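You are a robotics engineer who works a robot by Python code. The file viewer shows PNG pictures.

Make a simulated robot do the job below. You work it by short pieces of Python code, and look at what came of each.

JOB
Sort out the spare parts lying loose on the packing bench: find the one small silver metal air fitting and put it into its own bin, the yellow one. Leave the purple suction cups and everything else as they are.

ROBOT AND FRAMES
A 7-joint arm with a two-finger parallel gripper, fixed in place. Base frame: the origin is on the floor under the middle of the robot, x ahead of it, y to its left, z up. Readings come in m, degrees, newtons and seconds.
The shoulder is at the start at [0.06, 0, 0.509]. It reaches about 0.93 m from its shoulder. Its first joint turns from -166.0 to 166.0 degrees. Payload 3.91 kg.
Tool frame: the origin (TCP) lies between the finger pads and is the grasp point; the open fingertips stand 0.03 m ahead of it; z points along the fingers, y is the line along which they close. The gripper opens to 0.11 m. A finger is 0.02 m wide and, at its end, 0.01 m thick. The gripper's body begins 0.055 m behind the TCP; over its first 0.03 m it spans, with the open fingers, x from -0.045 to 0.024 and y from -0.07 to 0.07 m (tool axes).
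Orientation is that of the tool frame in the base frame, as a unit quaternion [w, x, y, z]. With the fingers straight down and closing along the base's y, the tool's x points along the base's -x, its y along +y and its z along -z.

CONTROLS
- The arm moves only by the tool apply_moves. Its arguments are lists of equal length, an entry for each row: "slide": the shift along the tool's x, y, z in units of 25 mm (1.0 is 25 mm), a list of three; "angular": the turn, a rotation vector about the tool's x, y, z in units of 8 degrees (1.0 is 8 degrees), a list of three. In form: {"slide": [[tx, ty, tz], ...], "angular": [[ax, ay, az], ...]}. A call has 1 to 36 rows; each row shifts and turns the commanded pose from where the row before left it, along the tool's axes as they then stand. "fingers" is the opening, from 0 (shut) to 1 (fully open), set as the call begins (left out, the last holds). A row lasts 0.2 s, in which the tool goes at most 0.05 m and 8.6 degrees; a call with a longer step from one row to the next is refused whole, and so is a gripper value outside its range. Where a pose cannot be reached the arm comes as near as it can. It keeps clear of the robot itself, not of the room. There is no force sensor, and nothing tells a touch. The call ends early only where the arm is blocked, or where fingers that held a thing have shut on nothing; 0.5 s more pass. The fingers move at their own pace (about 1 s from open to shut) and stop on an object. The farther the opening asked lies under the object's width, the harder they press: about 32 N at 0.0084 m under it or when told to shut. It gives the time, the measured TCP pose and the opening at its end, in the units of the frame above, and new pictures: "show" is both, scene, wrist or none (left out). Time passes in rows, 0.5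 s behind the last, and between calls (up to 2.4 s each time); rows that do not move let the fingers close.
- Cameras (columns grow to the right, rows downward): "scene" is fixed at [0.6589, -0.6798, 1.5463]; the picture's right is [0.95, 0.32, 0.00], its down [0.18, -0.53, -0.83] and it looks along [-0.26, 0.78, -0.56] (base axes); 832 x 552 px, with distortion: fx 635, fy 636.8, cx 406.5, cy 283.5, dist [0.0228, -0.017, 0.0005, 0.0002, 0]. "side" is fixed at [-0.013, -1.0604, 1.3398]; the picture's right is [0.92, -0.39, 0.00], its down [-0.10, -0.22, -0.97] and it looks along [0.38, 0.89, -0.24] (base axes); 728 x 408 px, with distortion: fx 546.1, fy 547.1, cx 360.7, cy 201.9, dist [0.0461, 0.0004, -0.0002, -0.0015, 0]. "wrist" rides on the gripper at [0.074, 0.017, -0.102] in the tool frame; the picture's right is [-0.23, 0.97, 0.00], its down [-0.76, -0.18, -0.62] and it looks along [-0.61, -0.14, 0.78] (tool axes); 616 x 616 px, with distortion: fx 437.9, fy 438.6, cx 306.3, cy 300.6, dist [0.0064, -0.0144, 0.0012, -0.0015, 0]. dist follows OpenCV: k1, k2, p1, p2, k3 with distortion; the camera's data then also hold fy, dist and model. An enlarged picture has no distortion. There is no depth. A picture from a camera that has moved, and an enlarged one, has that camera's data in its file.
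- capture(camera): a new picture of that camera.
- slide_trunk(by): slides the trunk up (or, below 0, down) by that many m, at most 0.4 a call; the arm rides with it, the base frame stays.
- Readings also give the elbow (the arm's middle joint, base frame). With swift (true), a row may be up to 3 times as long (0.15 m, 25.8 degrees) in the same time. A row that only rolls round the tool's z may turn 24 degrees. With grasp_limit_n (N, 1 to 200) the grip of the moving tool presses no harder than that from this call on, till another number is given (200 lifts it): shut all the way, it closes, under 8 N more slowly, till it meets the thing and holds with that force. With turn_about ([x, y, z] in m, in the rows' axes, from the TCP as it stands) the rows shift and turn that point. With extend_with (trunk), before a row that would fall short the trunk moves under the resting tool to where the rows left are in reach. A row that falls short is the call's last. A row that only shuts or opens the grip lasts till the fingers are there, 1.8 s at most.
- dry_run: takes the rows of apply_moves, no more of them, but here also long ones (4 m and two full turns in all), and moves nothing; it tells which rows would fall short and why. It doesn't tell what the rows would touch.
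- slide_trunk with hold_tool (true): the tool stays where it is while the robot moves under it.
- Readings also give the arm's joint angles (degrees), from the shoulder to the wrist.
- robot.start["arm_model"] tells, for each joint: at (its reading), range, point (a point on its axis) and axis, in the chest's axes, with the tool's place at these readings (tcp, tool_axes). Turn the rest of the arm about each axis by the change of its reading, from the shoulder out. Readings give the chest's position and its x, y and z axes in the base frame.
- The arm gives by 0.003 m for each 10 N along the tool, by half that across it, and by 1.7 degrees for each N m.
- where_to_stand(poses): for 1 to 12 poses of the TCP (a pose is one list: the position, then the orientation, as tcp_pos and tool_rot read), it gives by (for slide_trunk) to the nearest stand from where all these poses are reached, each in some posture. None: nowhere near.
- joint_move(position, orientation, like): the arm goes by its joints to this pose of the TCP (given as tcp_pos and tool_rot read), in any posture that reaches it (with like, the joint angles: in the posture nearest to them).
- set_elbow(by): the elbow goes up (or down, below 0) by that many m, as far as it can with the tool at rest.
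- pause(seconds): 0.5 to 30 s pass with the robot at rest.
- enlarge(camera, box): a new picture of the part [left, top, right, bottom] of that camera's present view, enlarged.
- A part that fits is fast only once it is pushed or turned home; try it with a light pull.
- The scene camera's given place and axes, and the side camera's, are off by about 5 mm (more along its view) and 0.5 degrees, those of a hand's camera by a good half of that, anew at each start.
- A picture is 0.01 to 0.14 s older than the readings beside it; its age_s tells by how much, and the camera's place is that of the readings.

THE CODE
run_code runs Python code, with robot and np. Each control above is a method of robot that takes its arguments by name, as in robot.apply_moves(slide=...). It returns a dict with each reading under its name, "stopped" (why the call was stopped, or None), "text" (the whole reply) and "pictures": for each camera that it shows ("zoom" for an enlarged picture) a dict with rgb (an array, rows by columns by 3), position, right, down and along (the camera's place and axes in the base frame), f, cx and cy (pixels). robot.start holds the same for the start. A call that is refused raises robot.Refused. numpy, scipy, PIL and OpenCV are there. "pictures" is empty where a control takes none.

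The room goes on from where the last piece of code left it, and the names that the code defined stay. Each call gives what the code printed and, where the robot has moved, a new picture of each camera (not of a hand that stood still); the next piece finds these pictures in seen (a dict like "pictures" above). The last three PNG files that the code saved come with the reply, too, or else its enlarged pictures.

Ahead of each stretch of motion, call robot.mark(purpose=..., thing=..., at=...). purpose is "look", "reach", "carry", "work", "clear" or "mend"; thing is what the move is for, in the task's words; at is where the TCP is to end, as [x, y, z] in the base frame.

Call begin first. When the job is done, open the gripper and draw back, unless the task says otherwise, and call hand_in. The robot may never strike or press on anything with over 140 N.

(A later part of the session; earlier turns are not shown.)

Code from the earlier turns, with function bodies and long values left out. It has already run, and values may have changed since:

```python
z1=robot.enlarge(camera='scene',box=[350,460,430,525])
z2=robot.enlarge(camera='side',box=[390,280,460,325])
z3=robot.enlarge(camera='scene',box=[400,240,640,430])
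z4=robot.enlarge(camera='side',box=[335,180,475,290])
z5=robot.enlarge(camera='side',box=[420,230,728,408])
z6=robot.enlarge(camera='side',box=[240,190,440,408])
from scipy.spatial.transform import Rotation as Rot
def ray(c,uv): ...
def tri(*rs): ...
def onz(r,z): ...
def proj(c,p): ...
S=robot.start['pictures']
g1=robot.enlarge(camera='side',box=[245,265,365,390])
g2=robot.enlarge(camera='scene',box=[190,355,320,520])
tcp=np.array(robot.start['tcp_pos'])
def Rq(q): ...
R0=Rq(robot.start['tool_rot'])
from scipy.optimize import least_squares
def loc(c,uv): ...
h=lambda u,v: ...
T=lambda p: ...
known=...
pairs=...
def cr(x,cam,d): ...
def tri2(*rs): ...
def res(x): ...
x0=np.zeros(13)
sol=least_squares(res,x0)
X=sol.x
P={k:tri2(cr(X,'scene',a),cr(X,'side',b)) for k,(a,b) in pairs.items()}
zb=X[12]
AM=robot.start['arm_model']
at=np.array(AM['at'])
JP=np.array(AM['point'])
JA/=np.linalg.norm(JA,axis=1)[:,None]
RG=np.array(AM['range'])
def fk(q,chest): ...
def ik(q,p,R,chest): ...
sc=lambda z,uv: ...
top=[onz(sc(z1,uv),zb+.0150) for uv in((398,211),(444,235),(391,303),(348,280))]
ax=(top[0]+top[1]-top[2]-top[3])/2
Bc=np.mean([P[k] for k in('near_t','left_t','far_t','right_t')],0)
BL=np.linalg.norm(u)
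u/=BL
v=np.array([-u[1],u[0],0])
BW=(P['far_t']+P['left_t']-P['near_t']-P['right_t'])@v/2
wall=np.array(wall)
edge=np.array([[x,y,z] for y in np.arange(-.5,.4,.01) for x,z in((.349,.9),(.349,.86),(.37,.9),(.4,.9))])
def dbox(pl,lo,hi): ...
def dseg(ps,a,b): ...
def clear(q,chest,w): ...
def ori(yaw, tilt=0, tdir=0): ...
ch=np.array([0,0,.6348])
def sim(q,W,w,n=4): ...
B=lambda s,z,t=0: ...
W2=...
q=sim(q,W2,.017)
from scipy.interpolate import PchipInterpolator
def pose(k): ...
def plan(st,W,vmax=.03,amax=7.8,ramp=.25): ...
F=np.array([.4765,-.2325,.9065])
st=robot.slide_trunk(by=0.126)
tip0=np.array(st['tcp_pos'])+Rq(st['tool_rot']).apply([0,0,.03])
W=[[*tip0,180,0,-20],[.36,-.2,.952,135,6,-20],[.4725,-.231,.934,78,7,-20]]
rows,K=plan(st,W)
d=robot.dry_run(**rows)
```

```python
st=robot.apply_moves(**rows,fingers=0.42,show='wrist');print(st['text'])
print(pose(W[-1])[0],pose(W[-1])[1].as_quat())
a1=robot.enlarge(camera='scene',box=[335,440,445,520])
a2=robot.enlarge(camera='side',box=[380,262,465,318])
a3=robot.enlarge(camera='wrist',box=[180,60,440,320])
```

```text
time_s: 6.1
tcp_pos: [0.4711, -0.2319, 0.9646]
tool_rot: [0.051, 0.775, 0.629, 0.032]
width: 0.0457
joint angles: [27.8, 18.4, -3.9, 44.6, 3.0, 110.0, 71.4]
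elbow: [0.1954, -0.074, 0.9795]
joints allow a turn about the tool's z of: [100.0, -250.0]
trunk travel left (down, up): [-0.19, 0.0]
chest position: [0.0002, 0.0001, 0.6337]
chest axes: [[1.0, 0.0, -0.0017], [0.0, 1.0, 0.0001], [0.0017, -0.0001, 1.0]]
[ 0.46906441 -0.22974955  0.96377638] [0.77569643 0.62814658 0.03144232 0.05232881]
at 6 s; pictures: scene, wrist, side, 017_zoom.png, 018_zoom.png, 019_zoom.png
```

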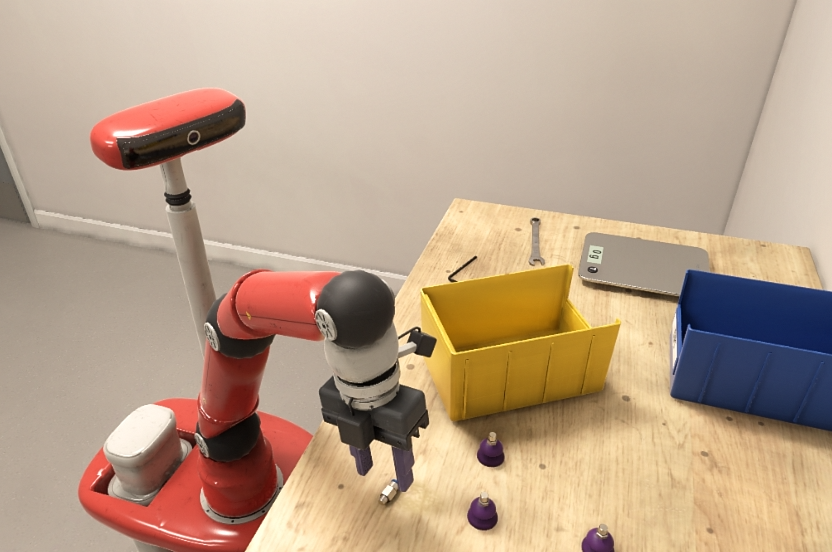

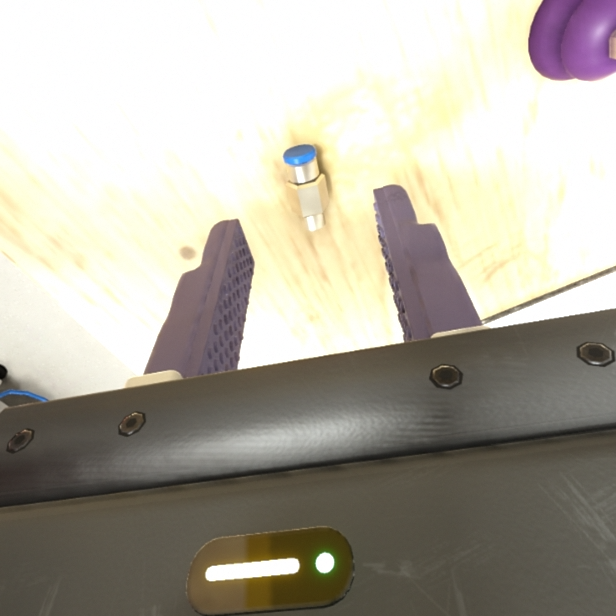

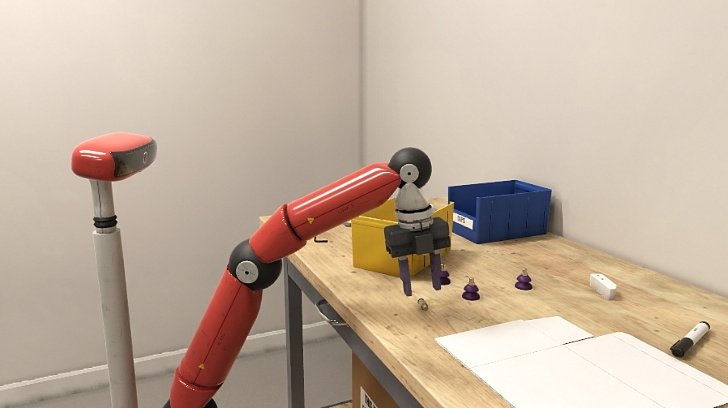

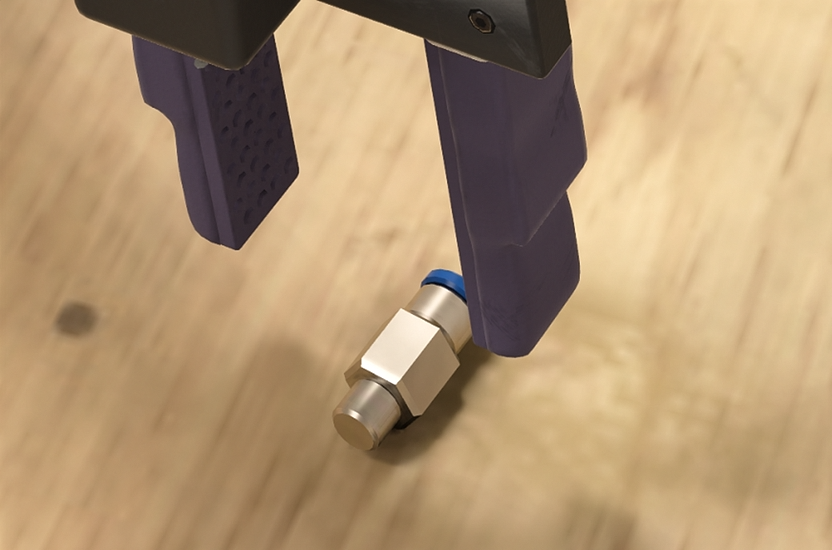

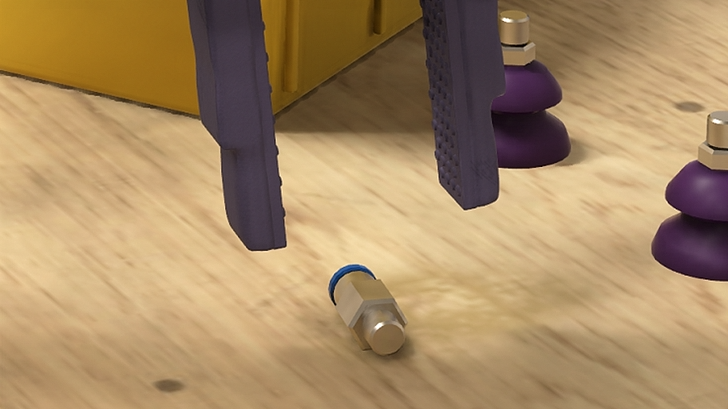

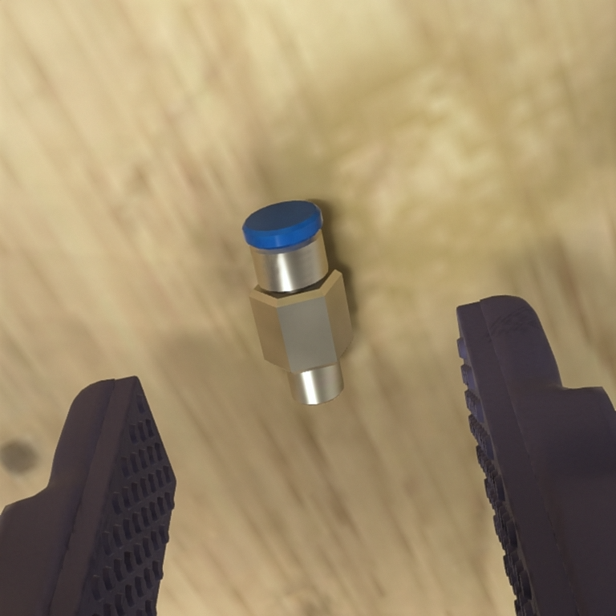

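```python
p1,R1=np.array(st['tcp_pos']),Rq(st['tool_rot']);w=st['width']
sd=lambda z,uv:cr(X,'side',loc(z,uv))
T1=lambda p:p1+R1.apply(p)
print('left finger inner -x corner',T1((-.01,-w/2,.03)).round(4),tri(sc(a1,(237,251)),sd(a2,(287,247))),tri(sc(a1,(237,251)),sd(a2,(287,247)),ray(a3,(176,484))))
print('left finger inner +x corner',T1((.01,-w/2,.03)).round(4),tri(sc(a1,(299,173)),ray(a3,(137,376))))
print('right finger inner -x corner',T1((-.01,w/2,.03)).round(4),tri(sc(a1,(474,343)),sd(a2,(465,210))))
print('right finger inner +x corner',T1((.01,w/2,.03)).round(4),tri(ray(a3,(457,306)),sd(a2,(439,182))))
for p in ((-.01,-w/2,.03),(.01,-w/2,.03),(.01,w/2,.03)): print(proj(a3,T1(p)))
print('knot',tri(sc(a1,(76,319)),sd(a2,(168,385)),ray(a3,(17,457))))
for s_,w_ in(((398,211),(278,306)),((444,235),(325,297)),((391,303),(337,364)),((348,280),(292,373))):
    print('hex',tri(sc(z1,s_),ray(a3,w_)))
print('nose',tri(sc(a1,(353,431)),sd(a2,(387,339))))
```

```text
left finger inner -x corner [ 0.4502 -0.2382  0.9322] (array([ 0.4487, -0.2362,  0.9316]), [0.0001, 0.0001]) (array([ 0.4496, -0.236 ,  0.9312]), [0.001, 0.0008, 0.0016])
left finger inner +x corner [ 0.4544 -0.2186  0.9319] (array([ 0.454 , -0.2175,  0.9313]), [0.0013, 0.0013])
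right finger inner -x corner [ 0.4947 -0.2475  0.9377] (array([ 0.4948, -0.2455,  0.9375]), [0.0, 0.0])
right finger inner +x corner [ 0.4988 -0.2279  0.9374] (array([ 0.4996, -0.2258,  0.9371]), [0.0007, 0.0007])
[176.61233294 500.42166934]
[135.50443969 388.70166764]
[452.06887109 322.27643988]
knot (array([ 0.4173, -0.2352,  0.8989]), [0.0011, 0.0011, 0.0021])
hex (array([ 0.4752, -0.2254,  0.9134]), [0.0011, 0.0011])
hex (array([ 0.4826, -0.2273,  0.9137]), [0.0009, 0.0009])
hex (array([ 0.4794, -0.2395,  0.9126]), [0.0011, 0.0011])
hex (array([ 0.4721, -0.2376,  0.9121]), [0.001, 0.001])
nose (array([ 0.4727, -0.2463,  0.9063]), [0.0002, 0.0002])
at 6 s; pictures: none, as the robot has not moved
```

```python
tipof=lambda st:np.array(st['tcp_pos'])+Rq(st['tool_rot']).apply([0,0,.03])
G=[.4769,-.2339,.9020,78,0,-20]
rows,K=plan(st,[[*tipof(st),78,7,-20],G],vmax=.009)
d=robot.dry_run(**rows);print(len(K),d['text'])
if 'every row' in d['text']:
    robot.mark(purpose='reach',thing='small silver metal air fitting',at=pose(G)[0].tolist())
    st=robot.apply_moves(**rows);print(st['text'])
    a1=robot.enlarge(camera='scene',box=[335,450,445,530])
    a2=robot.enlarge(camera='side',box=[385,275,465,325])
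    a3=robot.enlarge(camera='wrist',box=[180,90,440,350])
```

```text
5 every row is in reach
time_s: 8.2
tcp_pos: [0.4756, -0.2343, 0.931]
tool_rot: [0.0, 0.78, 0.626, 0.002]
width: 0.0457
joint angles: [27.1, 21.0, -4.2, 46.6, 1.9, 112.2, 72.0]
elbow: [0.2098, -0.0774, 0.9685]
joints allow a turn about the tool's z of: [100.0, -260.0]
trunk travel left (down, up): [-0.19, 0.0]
chest position: [0.0003, 0.0001, 0.6337]
chest axes: [[1.0, 0.0, -0.0018], [0.0, 1.0, 0.0002], [0.0018, -0.0002, 1.0]]
at 8 s; pictures: scene, wrist, side, 023_zoom.png, 024_zoom.png, 025_zoom.png
```

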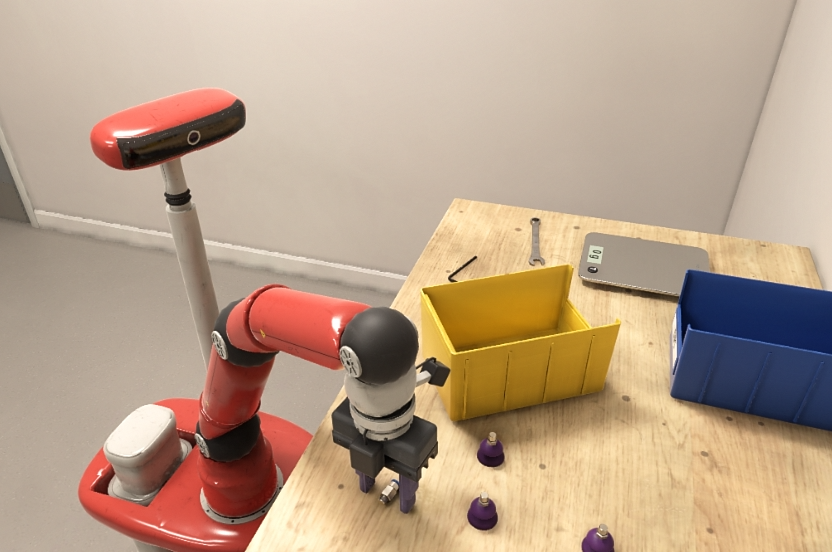

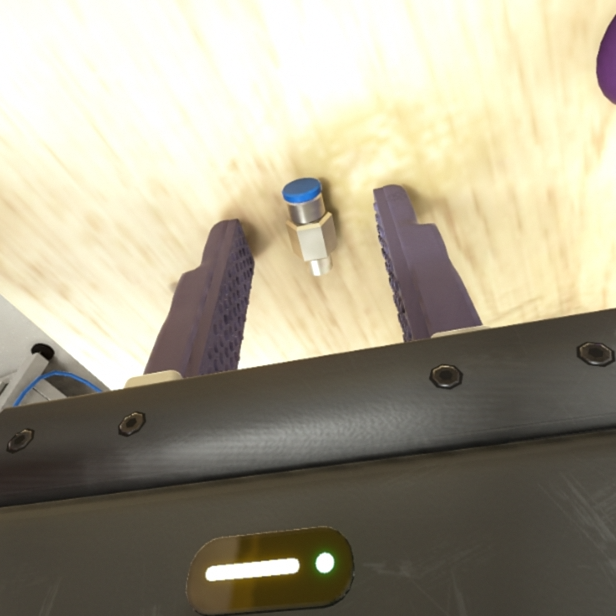

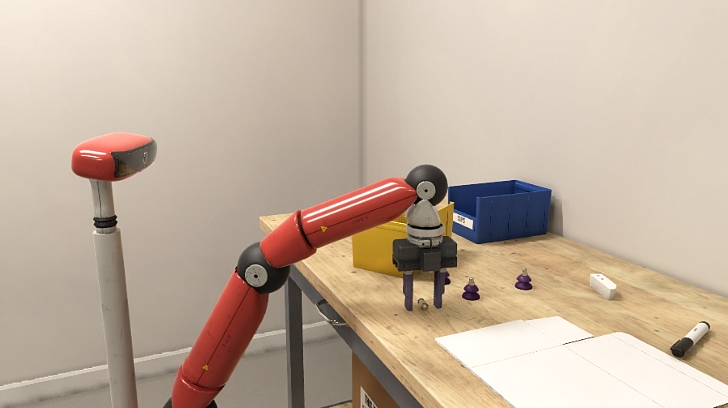

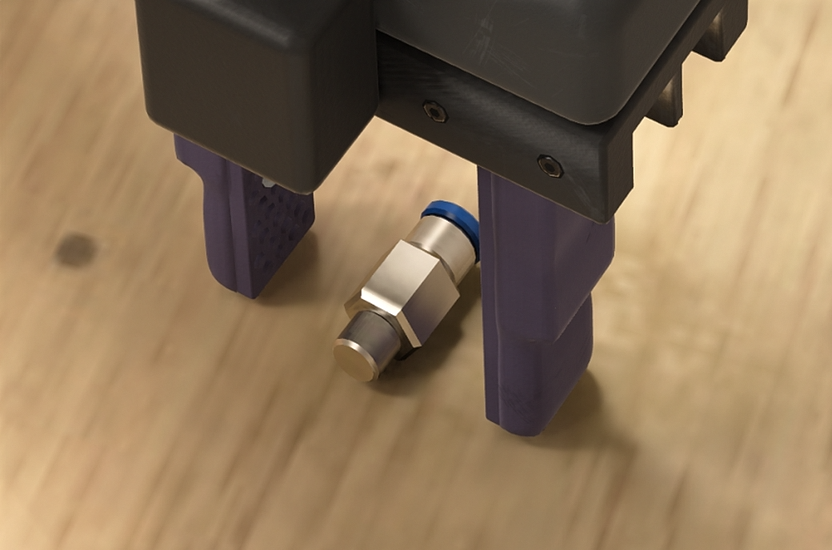

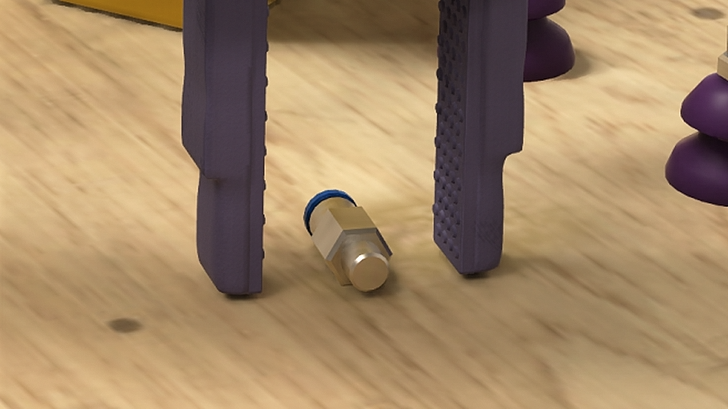

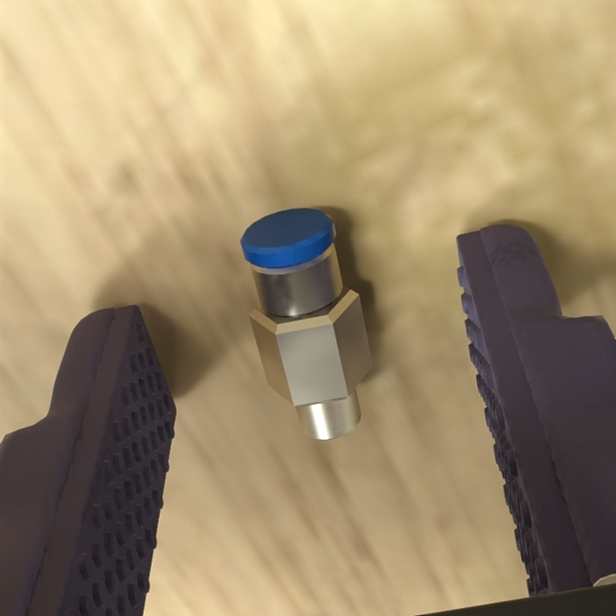

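```python
st=robot.apply_moves(slide=[[0,0,0]],angular=[[0,0,0]],fingers=0,grasp_limit_n=15);print(st['text'])
a1=robot.enlarge(camera='scene',box=[335,450,445,530])
a2=robot.enlarge(camera='side',box=[385,275,465,325])
a3=robot.enlarge(camera='wrist',box=[180,90,440,350])
ch=np.array(st['chest position'])
W2=[[*tipof(st),77.5,0,-20],[.477,-.225,.965,75,13,-20],[.497,-.16,1.05,58,37,-5],[.53,-.07,1.06,44,44,10],B(0,1.025)+[33.8,41,26]]
rows,K=plan(st,W2,vmax=.026,amax=7)
d=robot.dry_run(**rows);print(len(K),d['text'])
q=np.array(st['joint angles'])
for k in K:
    q,e=ik(q,*pose(k),ch);print(k.round(3),q.round(0),round(e,4),{a:int(b*1000) for a,b in clear(q,ch,.017).items()})
```

```text
time_s: 10.5
tcp_pos: [0.4748, -0.2315, 0.9326]
tool_rot: [-0.001, 0.779, 0.627, 0.0]
width: 0.0152
joint angles: [27.1, 21.4, -4.3, 45.9, 1.9, 112.8, 71.9]
elbow: [0.2098, -0.0839, 0.9708]
joints allow a turn about the tool's z of: [100.0, -260.0]
trunk travel left (down, up): [-0.19, 0.0]
chest position: [0.0002, 0.0002, 0.6338]
chest axes: [[1.0, 0.0001, -0.0017], [-0.0001, 1.0, 0.0], [0.0017, 0.0, 1.0]]
20 every row is in reach
[  0.475  -0.231   0.905  77.493   0.486 -20.   ] [ 27.  21.  -4.  46.   2. 113.  72.] 0.0 {'fing': 129, 'body': 117, 'box': 141, 'cam': 41, 'wr': 101, 'fore': 115, 'edge': 78}
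[  0.475  -0.231   0.913  77.412   1.956 -20.   ] [ 27.  21.  -4.  45.   2. 112.  72.] 0.0001 {'fing': 128, 'body': 116, 'box': 140, 'cam': 43, 'wr': 102, 'fore': 120, 'edge': 82}
[  0.475  -0.23    0.926  77.095   4.464 -20.   ] [ 27.  20.  -4.  44.   2. 112.  73.] 0.0 {'fing': 127, 'body': 115, 'box': 139, 'cam': 49, 'wr': 104, 'fore': 128, 'edge': 88}
[  0.476  -0.229   0.943  76.323   8.144 -20.   ] [ 27.  19.  -4.  42.   3. 111.  74.] 0.0 {'fing': 125, 'body': 113, 'box': 137, 'cam': 59, 'wr': 108, 'fore': 140, 'edge': 97}
[  0.477  -0.225   0.966  74.894  13.36  -19.994] [ 27.  17.  -4.  41.   4. 109.  76.] 0.0 {'fing': 121, 'body': 112, 'box': 135, 'cam': 76, 'wr': 115, 'fore': 155, 'edge': 111}
[  0.48   -0.216   0.991  72.21   19.482 -18.45 ] [ 26.  14.  -4.  41.   5. 105.  80.] 0.0001 {'fing': 113, 'body': 114, 'box': 135, 'cam': 96, 'wr': 123, 'fore': 168, 'edge': 127}
[  0.483  -0.204   1.013  68.698  25.141 -15.42 ] [ 26.  12.  -4.  43.   7. 101.  85.] 0.0 {'fing': 100, 'body': 116, 'box': 135, 'cam': 115, 'wr': 130, 'fore': 179, 'edge': 143}
[  0.488  -0.189   1.031  64.826  30.237 -11.726] [25.  9. -4. 44.  9. 97. 90.] 0.0 {'fing': 84, 'body': 118, 'box': 134, 'cam': 133, 'wr': 136, 'fore': 188, 'edge': 157}
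[ 0.493 -0.172  1.045 60.702 34.699 -7.654] [24.  7. -3. 46. 12. 93. 96.] 0.0 {'fing': 65, 'body': 115, 'box': 130, 'cam': 149, 'wr': 139, 'fore': 194, 'edge': 168}
[ 0.5   -0.151  1.052 56.26  38.241 -3.304] [ 23.   5.  -3.  50.  14.  90. 102.] 0.0 {'fing': 45, 'body': 106, 'box': 123, 'cam': 157, 'wr': 135, 'fore': 196, 'edge': 177}
[ 0.509 -0.126  1.056 51.914 41.029  1.049] [ 22.   3.  -2.  52.  16.  86. 109.] 0.0001 {'fing': 28, 'body': 96, 'box': 111, 'cam': 158, 'wr': 127, 'fore': 192, 'edge': 182}
[ 0.518 -0.1    1.059 48.07  42.98   5.136] [ 20.   2.  -1.  54.  18.  84. 116.] 0.0 {'fing': 20, 'body': 89, 'box': 101, 'cam': 154, 'wr': 118, 'fore': 185, 'edge': 182}
[ 0.528 -0.075  1.06  44.638 43.964  9.172] [ 19.   3.   1.  54.  19.  83. 122.] 0.0 {'fing': 21, 'body': 80, 'box': 90, 'cam': 149, 'wr': 109, 'fore': 176, 'edge': 179}
[ 0.538 -0.05   1.058 41.589 43.978 13.256] [ 17.   4.   2.  53.  19.  84. 128.] 0.0 {'fing': 32, 'body': 68, 'box': 76, 'cam': 144, 'wr': 100, 'fore': 164, 'edge': 172}
[ 0.548 -0.026  1.052 38.837 43.756 17.183] [ 15.   5.   3.  52.  20.  83. 134.] 0.0 {'fing': 29, 'body': 59, 'box': 60, 'cam': 137, 'wr': 89, 'fore': 150, 'edge': 164}
[ 0.557 -0.006  1.044 36.7   43.205 20.523] [ 14.   6.   4.  53.  20.  83. 138.] 0.0 {'fing': 30, 'body': 55, 'box': 48, 'cam': 129, 'wr': 79, 'fore': 136, 'edge': 156}
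[ 0.564  0.009  1.036 35.286 42.459 22.988] [ 12.   7.   5.  52.  20.  83. 141.] 0.0 {'fing': 36, 'body': 53, 'box': 42, 'cam': 124, 'wr': 72, 'fore': 124, 'edge': 149}
[ 0.569  0.02   1.03  34.413 41.723 24.682] [ 11.   8.   5.  52.  19.  83. 144.] 0.0 {'fing': 41, 'body': 48, 'box': 41, 'cam': 121, 'wr': 68, 'fore': 115, 'edge': 143}
[ 0.572  0.026  1.026 33.946 41.193 25.674] [ 11.   9.   6.  52.  19.  83. 145.] 0.0001 {'fing': 45, 'body': 45, 'box': 42, 'cam': 119, 'wr': 67, 'fore': 109, 'edge': 139}
[ 0.573  0.028  1.025 33.8   41.    26.   ] [ 10.   9.   6.  52.  19.  83. 145.] 0.0 {'fing': 45, 'body': 44, 'box': 42, 'cam': 119, 'wr': 66, 'fore': 107, 'edge': 138}
at 11 s; pictures: scene, wrist, side, 028_zoom.png, 029_zoom.png, 030_zoom.png
```

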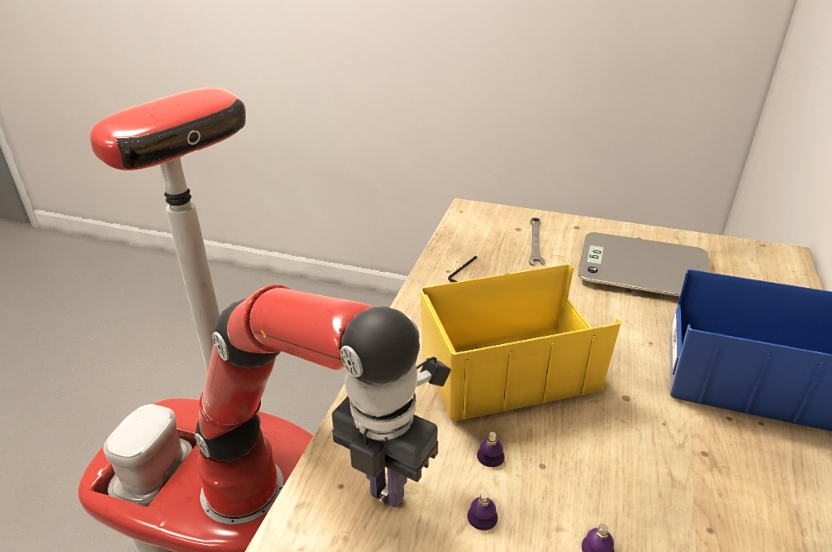

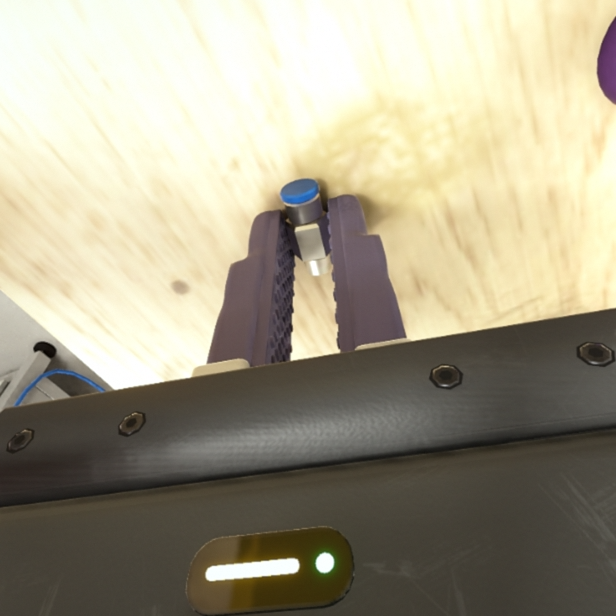

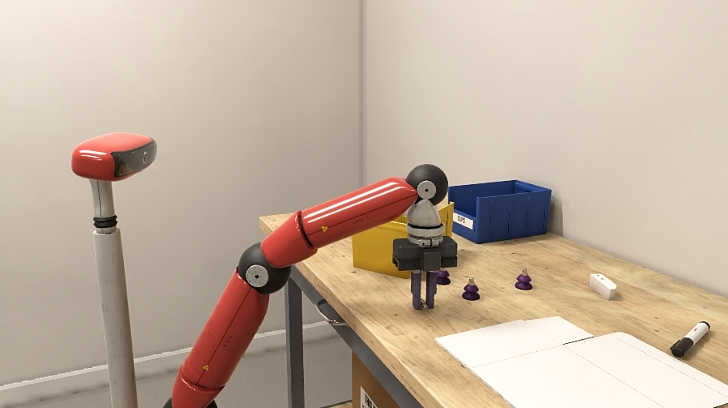

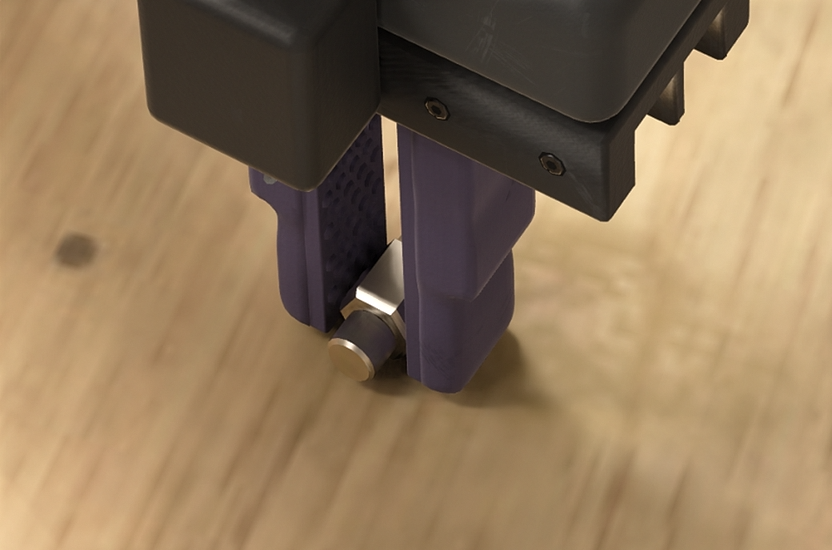

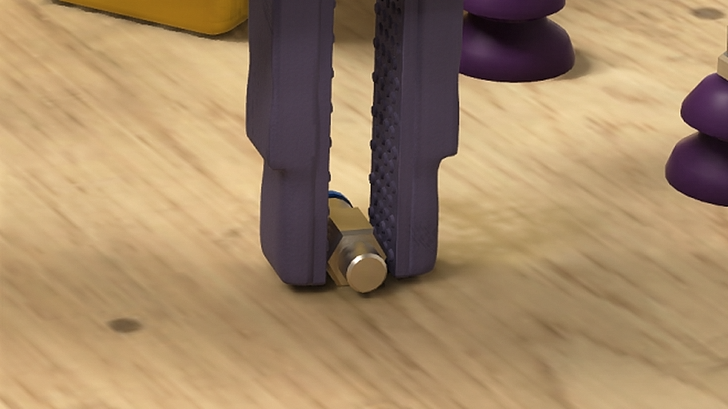

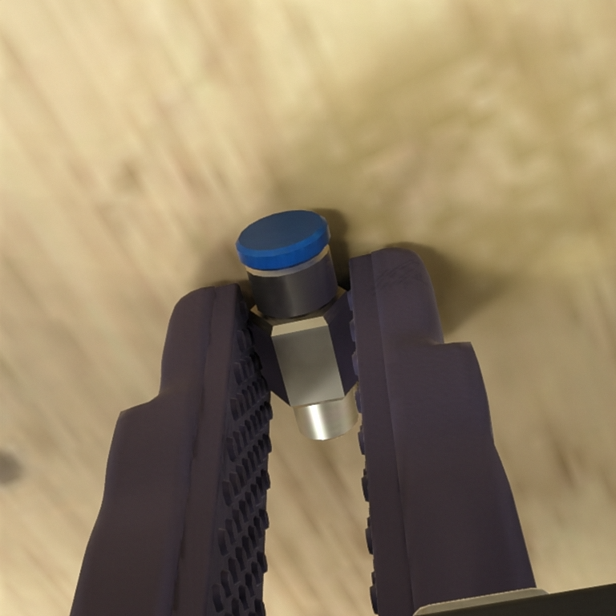

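```python
PL=B(.012,.909)+[33.8,18,33.8]
robot.mark(purpose='carry',thing='small silver metal air fitting',at=pose(PL)[0].tolist())
st=robot.apply_moves(**rows,show='wrist');print(st['text'])
print(pose(W2[-1])[0],pose(W2[-1])[1].as_quat())
b1=robot.enlarge(camera='scene',box=[400,240,640,430])
b2=robot.enlarge(camera='side',box=[335,160,475,285])
b3=robot.enlarge(camera='wrist',box=[180,90,440,350])
```

```text
time_s: 13.0
tcp_pos: [0.4875, -0.134, 1.0766]
tool_rot: [0.156, 0.839, 0.422, 0.306]
width: 0.0001
joint angles: [22.1, 3.3, -2.9, 52.2, 15.9, 86.9, 106.3]
elbow: [0.1158, -0.0264, 1.0039]
joints allow a turn about the tool's z of: [60.0, -280.0]
trunk travel left (down, up): [-0.19, 0.0]
chest position: [0.0012, 0.0005, 0.6342]
chest axes: [[1.0, 0.0, -0.001], [0.0, 1.0, -0.0007], [0.001, 0.0007, 1.0]]
stopped in row 11: the held thing left the tool; the commanded pose is now the measured one
[0.55487271 0.01917045 1.04764129] [ 0.89622067  0.27229266  0.3457996  -0.05538812]
at 13 s; pictures: scene, wrist, side, 034_zoom.png, 035_zoom.png, 036_zoom.png
```

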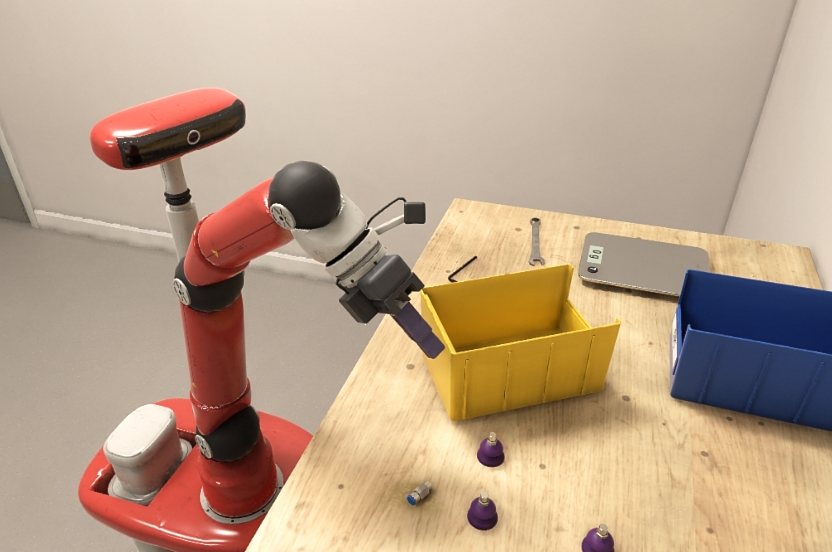

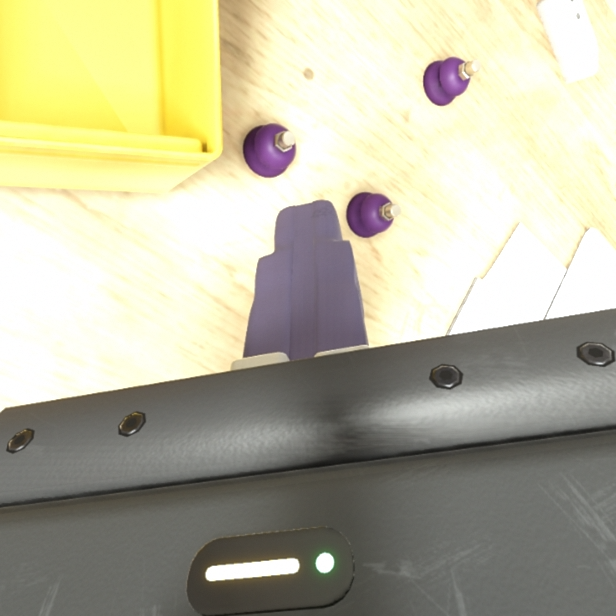

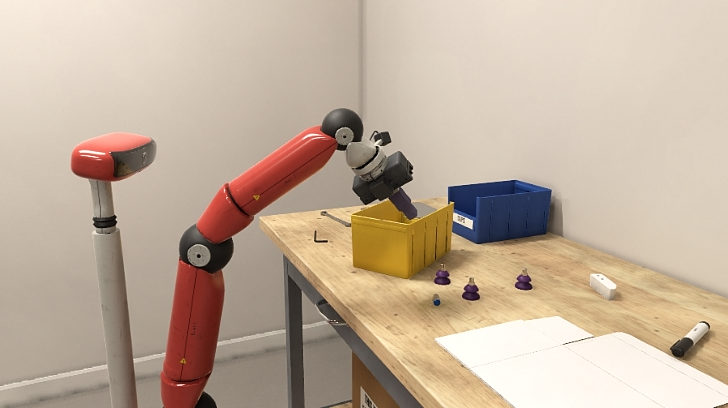

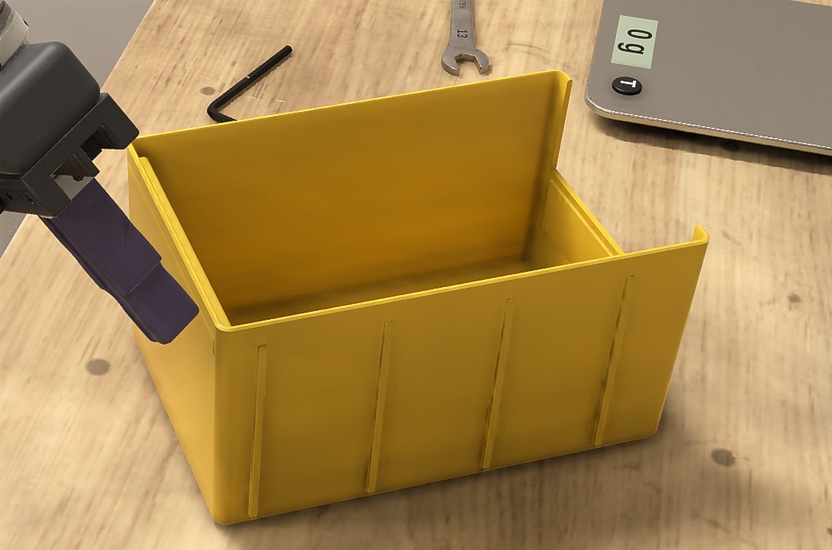

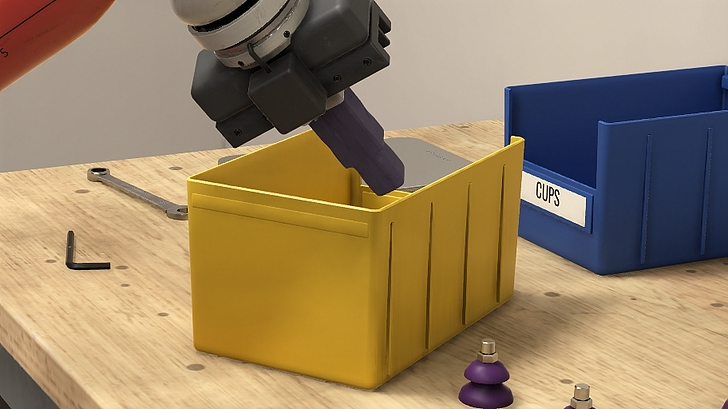

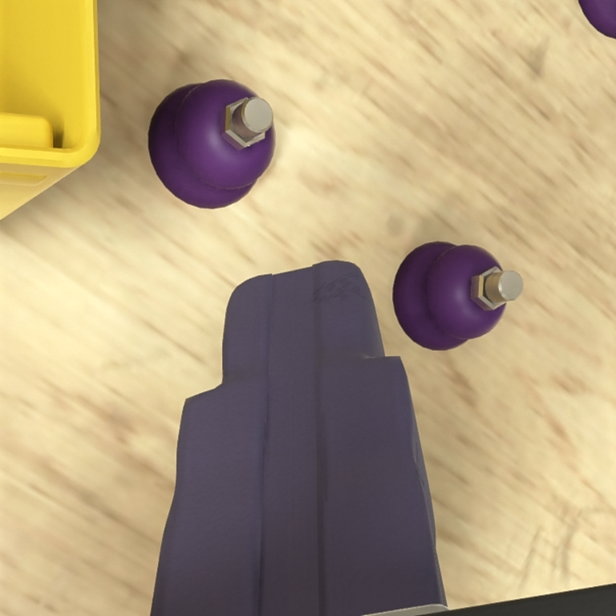

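```python
c1=robot.enlarge(camera='scene',box=[380,462,460,527])
c2=robot.enlarge(camera='side',box=[405,278,475,323])
c3=robot.enlarge(camera='scene',box=[380,290,470,370])
```

```text
at 13 s; pictures: 038_zoom.png, 039_zoom.png, 040_zoom.png
```

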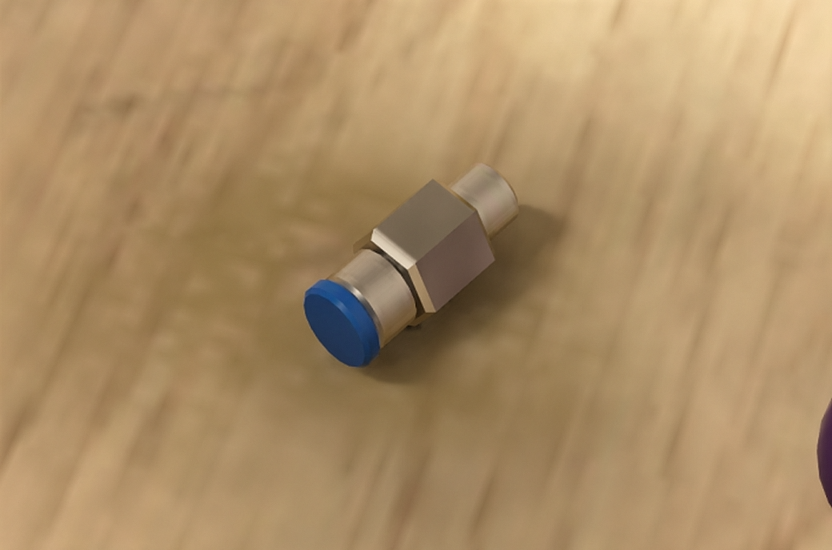

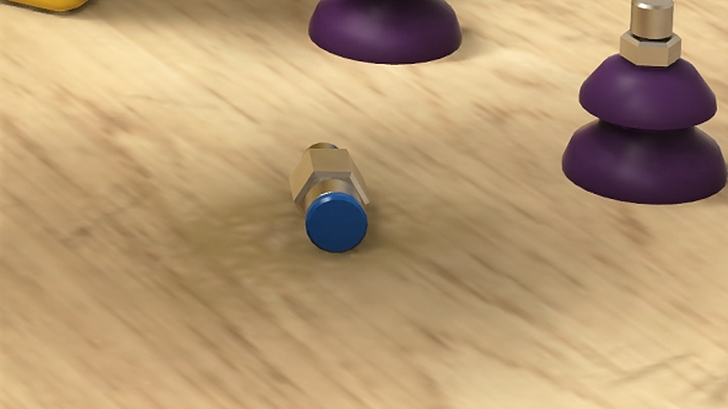

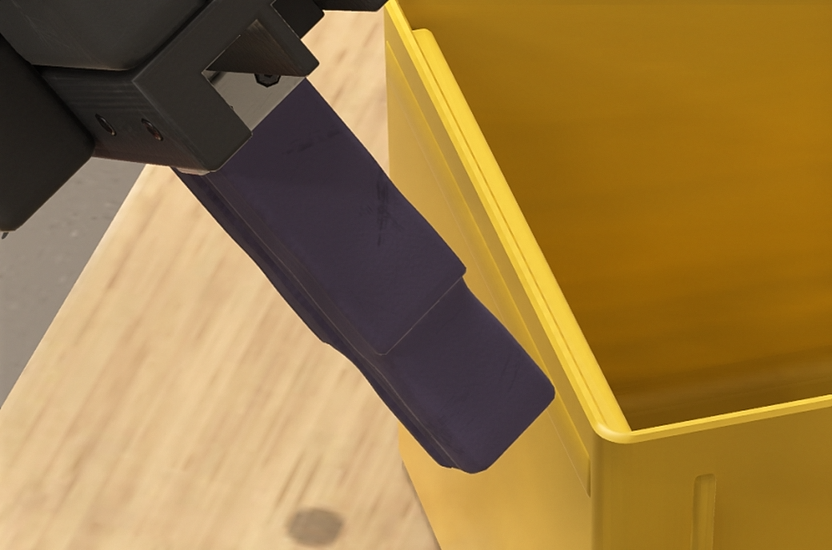

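```python
print('blue face',tri(sc(c1,(334,327)),sd(c2,(336,225))))
top=[onz(sc(c1,uv),zb+.0133) for uv in((433,179),(476,212),(416,261),(375,228))]
print(np.round(top,4),np.mean(top,0))
ax=(top[0]+top[1]-top[2]-top[3])/2;print('axis',np.degrees(np.arctan2(ax[1],ax[0])),np.linalg.norm(ax))
e1=onz(sc(c1,(495,260)),zb+.0066)-onz(sc(c1,(436,311)),zb+.0066);print(np.degrees(np.arctan2(e1[1],e1[0])))
bf=onz(sc(c1,(334,327)),zb+.0066);e2=np.mean(top,0)-bf;print(bf,np.degrees(np.arctan2(e2[1],e2[0])),np.linalg.norm(e2[:2]))
top0=[onz(sc(z1,uv),zb+.0133) for uv in((398,211),(444,235),(391,303),(348,280))]
print('nose to hex',np.linalg.norm((np.mean(top0,0)-onz(sc(z1,(338,359)),zb+.0066))[:2]))
def kof(st):
    R=Rq(st['tool_rot']);z=R.apply([0,0,1]);tilt=np.degrees(np.arccos(-z[2]));td=np.degrees(np.arctan2(z[1],z[0]))
    t=np.radians(td);x=(Rot.from_rotvec(-np.radians(tilt)*np.array([np.sin(t),-np.cos(t),0]))*R).apply([1,0,0])
    return [*tipof(st),np.degrees(np.arctan2(x[1],x[0])),tilt,td]
print(np.round(kof(st),3))
```

```text
blue face (array([ 0.5049, -0.2329,  0.9065]), [0.0, 0.0])
[[ 0.5119 -0.2097  0.9129]
 [ 0.5193 -0.2131  0.9129]
 [ 0.5139 -0.2236  0.9129]
 [ 0.5068 -0.2202  0.9129]] [ 0.51297097 -0.2166472   0.91288603]
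axis 63.08246280478977 0.011720533294821613
63.70400037722139
[ 0.50490232 -0.23270723  0.90618603] 63.32478886226063 0.017972967488103894
nose to hex 0.014072928812772036
[ 0.507 -0.134  1.054 53.403 40.177 -0.311]
at 13 s; pictures: none, as the robot has not moved
```

```python
F=np.array([.5121,-.2190])
for yaw,tl in((-26.7,7),(-23,7),(-20,7),(153.3,7),(153.3,12)):
    W=[kof(st),[.503,-.195,.995,(53.4+yaw*2)/3,26,-20],[.507,-.2165,.93,yaw,tl+6,-26.7],[*F,.9025,yaw,tl,-26.7]]
    rows,K=plan(st,W,vmax=.028,amax=7.8)
    d=robot.dry_run(**rows);print(yaw,tl,len(K),d['text'])
    q=np.array(st['joint angles']);m=1
    for k in K:
        q,e=ik(q,*pose(k),ch);m=min(m,min(clear(q,ch,.055).values()))
    print(q.round(1),e,m)
```

```text
-26.7 7 16 every row is in reach
[  3.7  23.8 -41.8  47.5  18.2 106.5 171.1] 2.896344973446582e-05 0.028960727005042708
-23 7 16 every row is in reach
[ 11.6  21.8 -25.7  47.5  10.6 105.5 171.4] 2.2638215501473704e-05 0.028979105845504022
-20 7 15 every row is in reach
[ 19.6  20.8 -10.9  47.5   4.3 105.  171.8] 2.351860236647155e-05 0.02901821653473251
153.3 7 21 every row is in reach
[ 27.   20.6   2.1  47.4  -1.  105.    1.4] 1.4900410560301965e-05 0.029452214096127517
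153.3 12 20 every row is in reach
[27.1 15.9  2.1 55.1 -0.9 97.   1.3] 1.6594199204880138e-05 0.029547864630999128
at 13 s; pictures: scene, wrist, side
```

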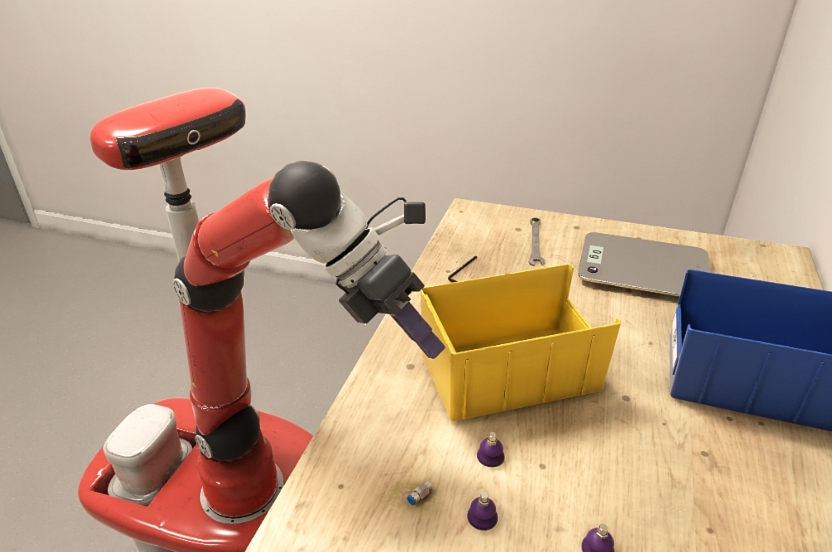

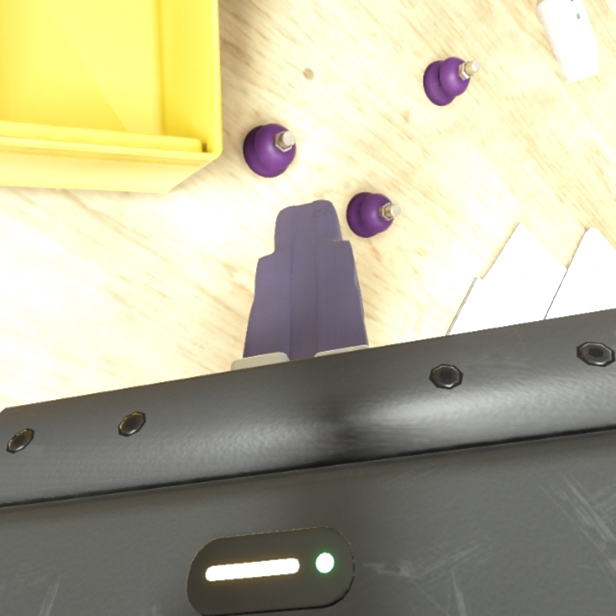

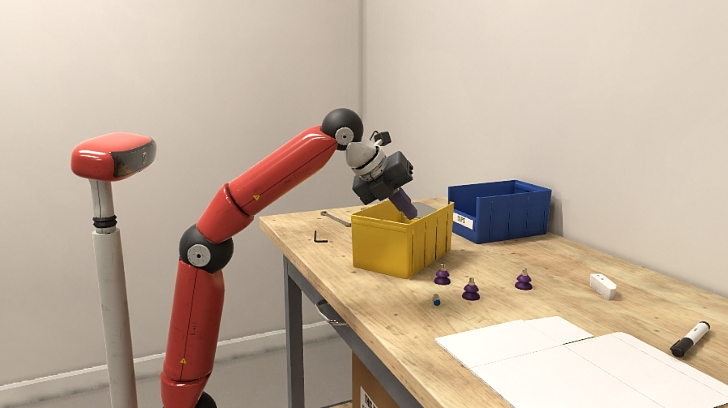

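```python
G=[*F,.9020,-22.5,5,-24]
W=[kof(st),[.503,-.197,.99,5,25,-18],[.5095,-.218,.922,-22.5,10,-24]]
rows,K=plan(st,W,vmax=.028,amax=7.5)
d=robot.dry_run(**rows);print(len(K),d['text'])
if 'every row' in d['text']:
    robot.mark(purpose='mend',thing='small silver metal air fitting',at=pose(G)[0].tolist())
    st=robot.apply_moves(**rows,fingers=.5);print(st['text']);print(np.round(kof(st),4))
    a1=robot.enlarge(camera='scene',box=[365,450,475,530])
    a2=robot.enlarge(camera='side',box=[398,265,483,320])
    a3=robot.enlarge(camera='wrist',box=[180,80,440,340])
```

```text
15 every row is in reach
time_s: 16.6
tcp_pos: [0.5037, -0.2155, 0.9523]
tool_rot: [0.018, 0.977, -0.195, 0.086]
width: 0.0551
joint angles: [15.6, 19.9, -19.0, 45.9, 8.4, 105.0, 172.3]
elbow: [0.212, -0.0557, 0.9772]
joints allow a turn about the tool's z of: [0.0, -360.0]
trunk travel left (down, up): [-0.19, 0.0]
chest position: [0.0002, 0.0001, 0.6349]
chest axes: [[1.0, 0.0, -0.0019], [0.0, 1.0, -0.0001], [0.0019, 0.0001, 1.0]]
[  0.5085  -0.2176   0.9228 -22.5748  10.08   -23.1089]
at 17 s; pictures: scene, wrist, side, 049_zoom.png, 050_zoom.png, 051_zoom.png
```

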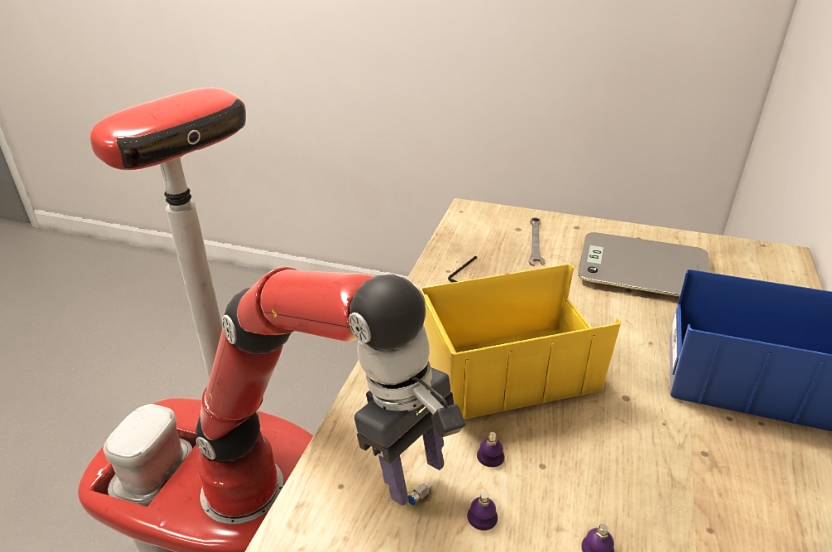

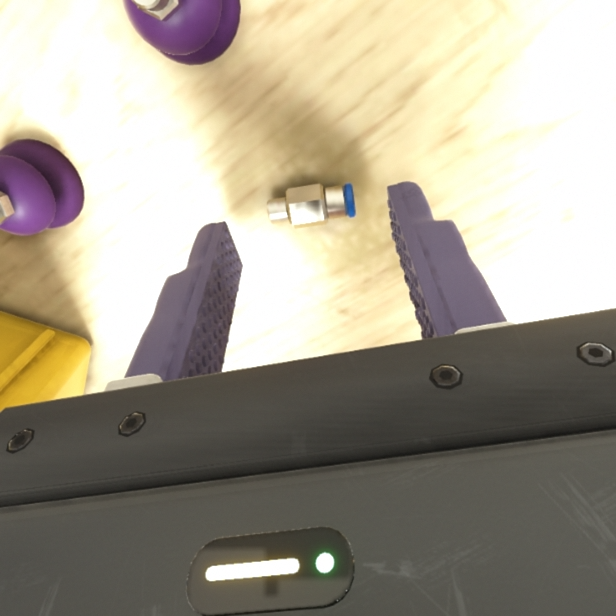

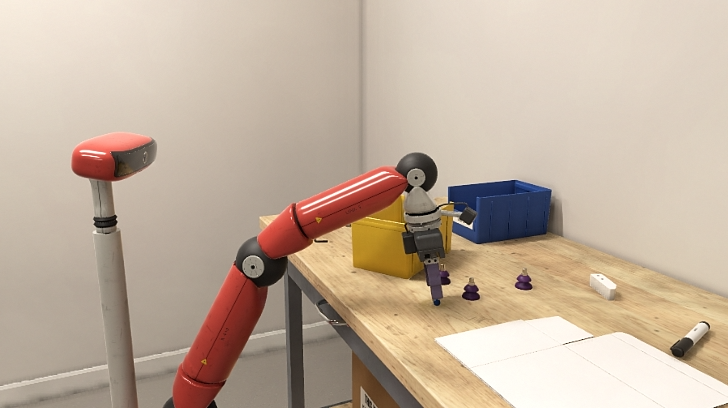

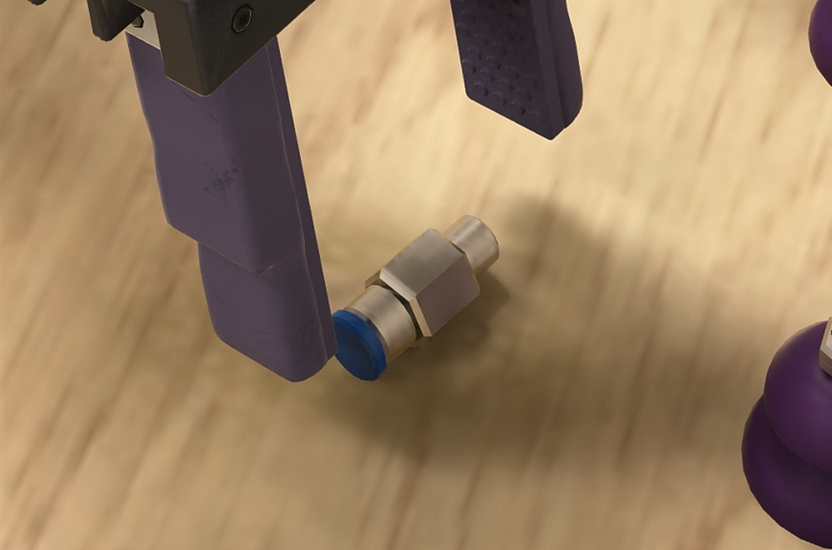

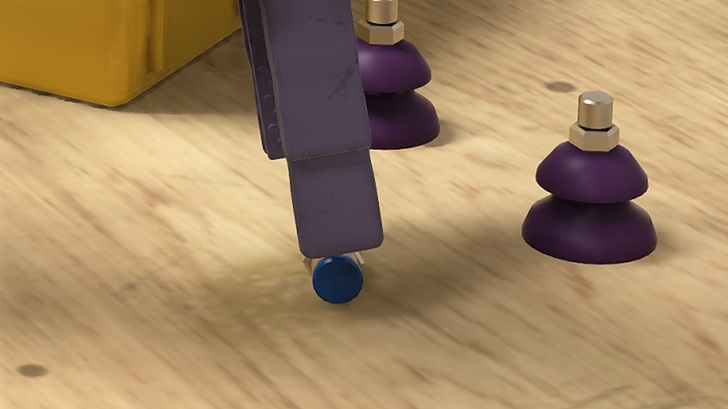

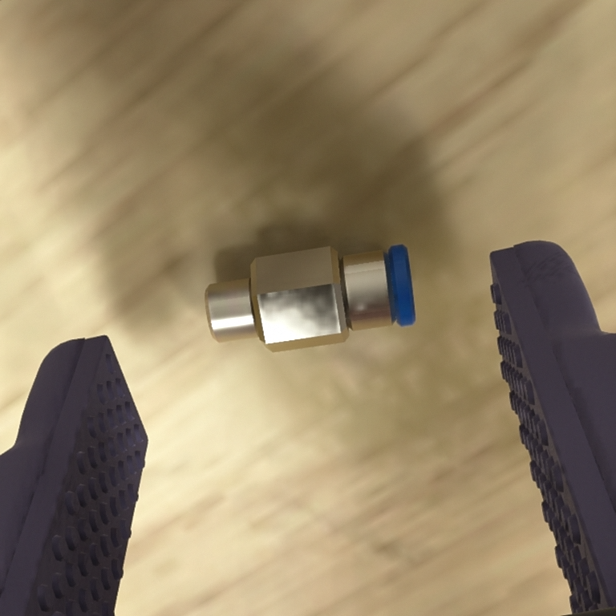

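```python
p1,R1=np.array(st['tcp_pos']),Rq(st['tool_rot']);w=st['width']
obs=[(sc(a1,(466,96)),(-.01,-w/2,.03)),(sc(a1,(551,141)),(.01,-w/2,.03)),(sc(a1,(337,352)),(.01,w/2,.03)),(sd(a2,(343,252)),(0,w/2+.008,.03)),(sd(a2,(263,149)),(-.01,-w/2-.008,.03))]
wobs=[((106,335),(.01,-w/2,.03)),((148,441),(-.01,-w/2,.03)),((490,252),(.01,w/2,.03))]
o=ray(a3,(0,0))[0]
A_=np.array([ray(a3,uv)[1] for uv,_ in wobs]);B_=np.array([T1(p)-o for _,p in wobs]);B_/=np.linalg.norm(B_,axis=1)[:,None]
Rw,rs=Rot.align_vectors(B_,A_);print(np.degrees(Rw.as_rotvec()),rs)
Rw_tool=R1.inv()*Rw*R1
f=lambda dx:np.concatenate([np.cross(T1(p)+dx-r[0],r[1]) for r,p in obs])
s=least_squares(f,np.zeros(3));print('offset',s.x.round(4),np.abs(s.fun).max());dx=s.x
wr=lambda uv:(o+dx,Rw.apply(ray(a3,uv)[1]))
print('tip',tipof(st)+dx)
print('blue',tri(sc(c1,(334,327)),sd(c2,(336,225)),wr((411,284))))
n_,b_=onz(wr((209,313)),zb+.0066),onz(wr((411,284)),zb+.0066);print(n_,b_,(n_+b_)/2,np.degrees(np.arctan2(*(n_-b_)[[1,0]])),np.linalg.norm(n_-b_))
for yw in(-22.5,-24):
  for tl in (3,4,5):
    rows,K=plan(st,[kof(st),[*F,.902,yw,tl,-24]],vmax=.007)
    print(yw,tl,robot.dry_run(**rows)['text'],ik(st['joint angles'],*pose(K[-1]),ch)[0].round(0))
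```

```text
[0.29261876 0.72391122 0.16538715] 0.003789678386688148
offset [0.0008 0.001  0.    ] 0.0009865684332739932
tip [ 0.50928718 -0.21658718  0.92279113]
blue (array([ 0.505 , -0.2328,  0.9065]), [0.0001, 0.0, 0.0001])
[ 0.51919099 -0.20363203  0.90618603] [ 0.50485734 -0.23272424  0.90618603] [ 0.51202416 -0.21817814  0.90618603] 63.770662897349766 0.03243162790841275
-22.5 3 every row is in reach [ 17.  26. -20.  41.  10. 112. 172.]
-22.5 4 every row is in reach [ 16.  24. -20.  42.   9. 110. 172.]
-22.5 5 every row is in reach [ 16.  23. -20.  44.   9. 109. 172.]
-24 3 every row is in reach [ 14.  26. -26.  41.  13. 112. 172.]
-24 4 every row is in reach [ 13.  25. -26.  42.  12. 111. 172.]
-24 5 every row is in reach [ 12.  24. -26.  44.  12. 109. 172.]
at 17 s; pictures: scene, wrist, side
```

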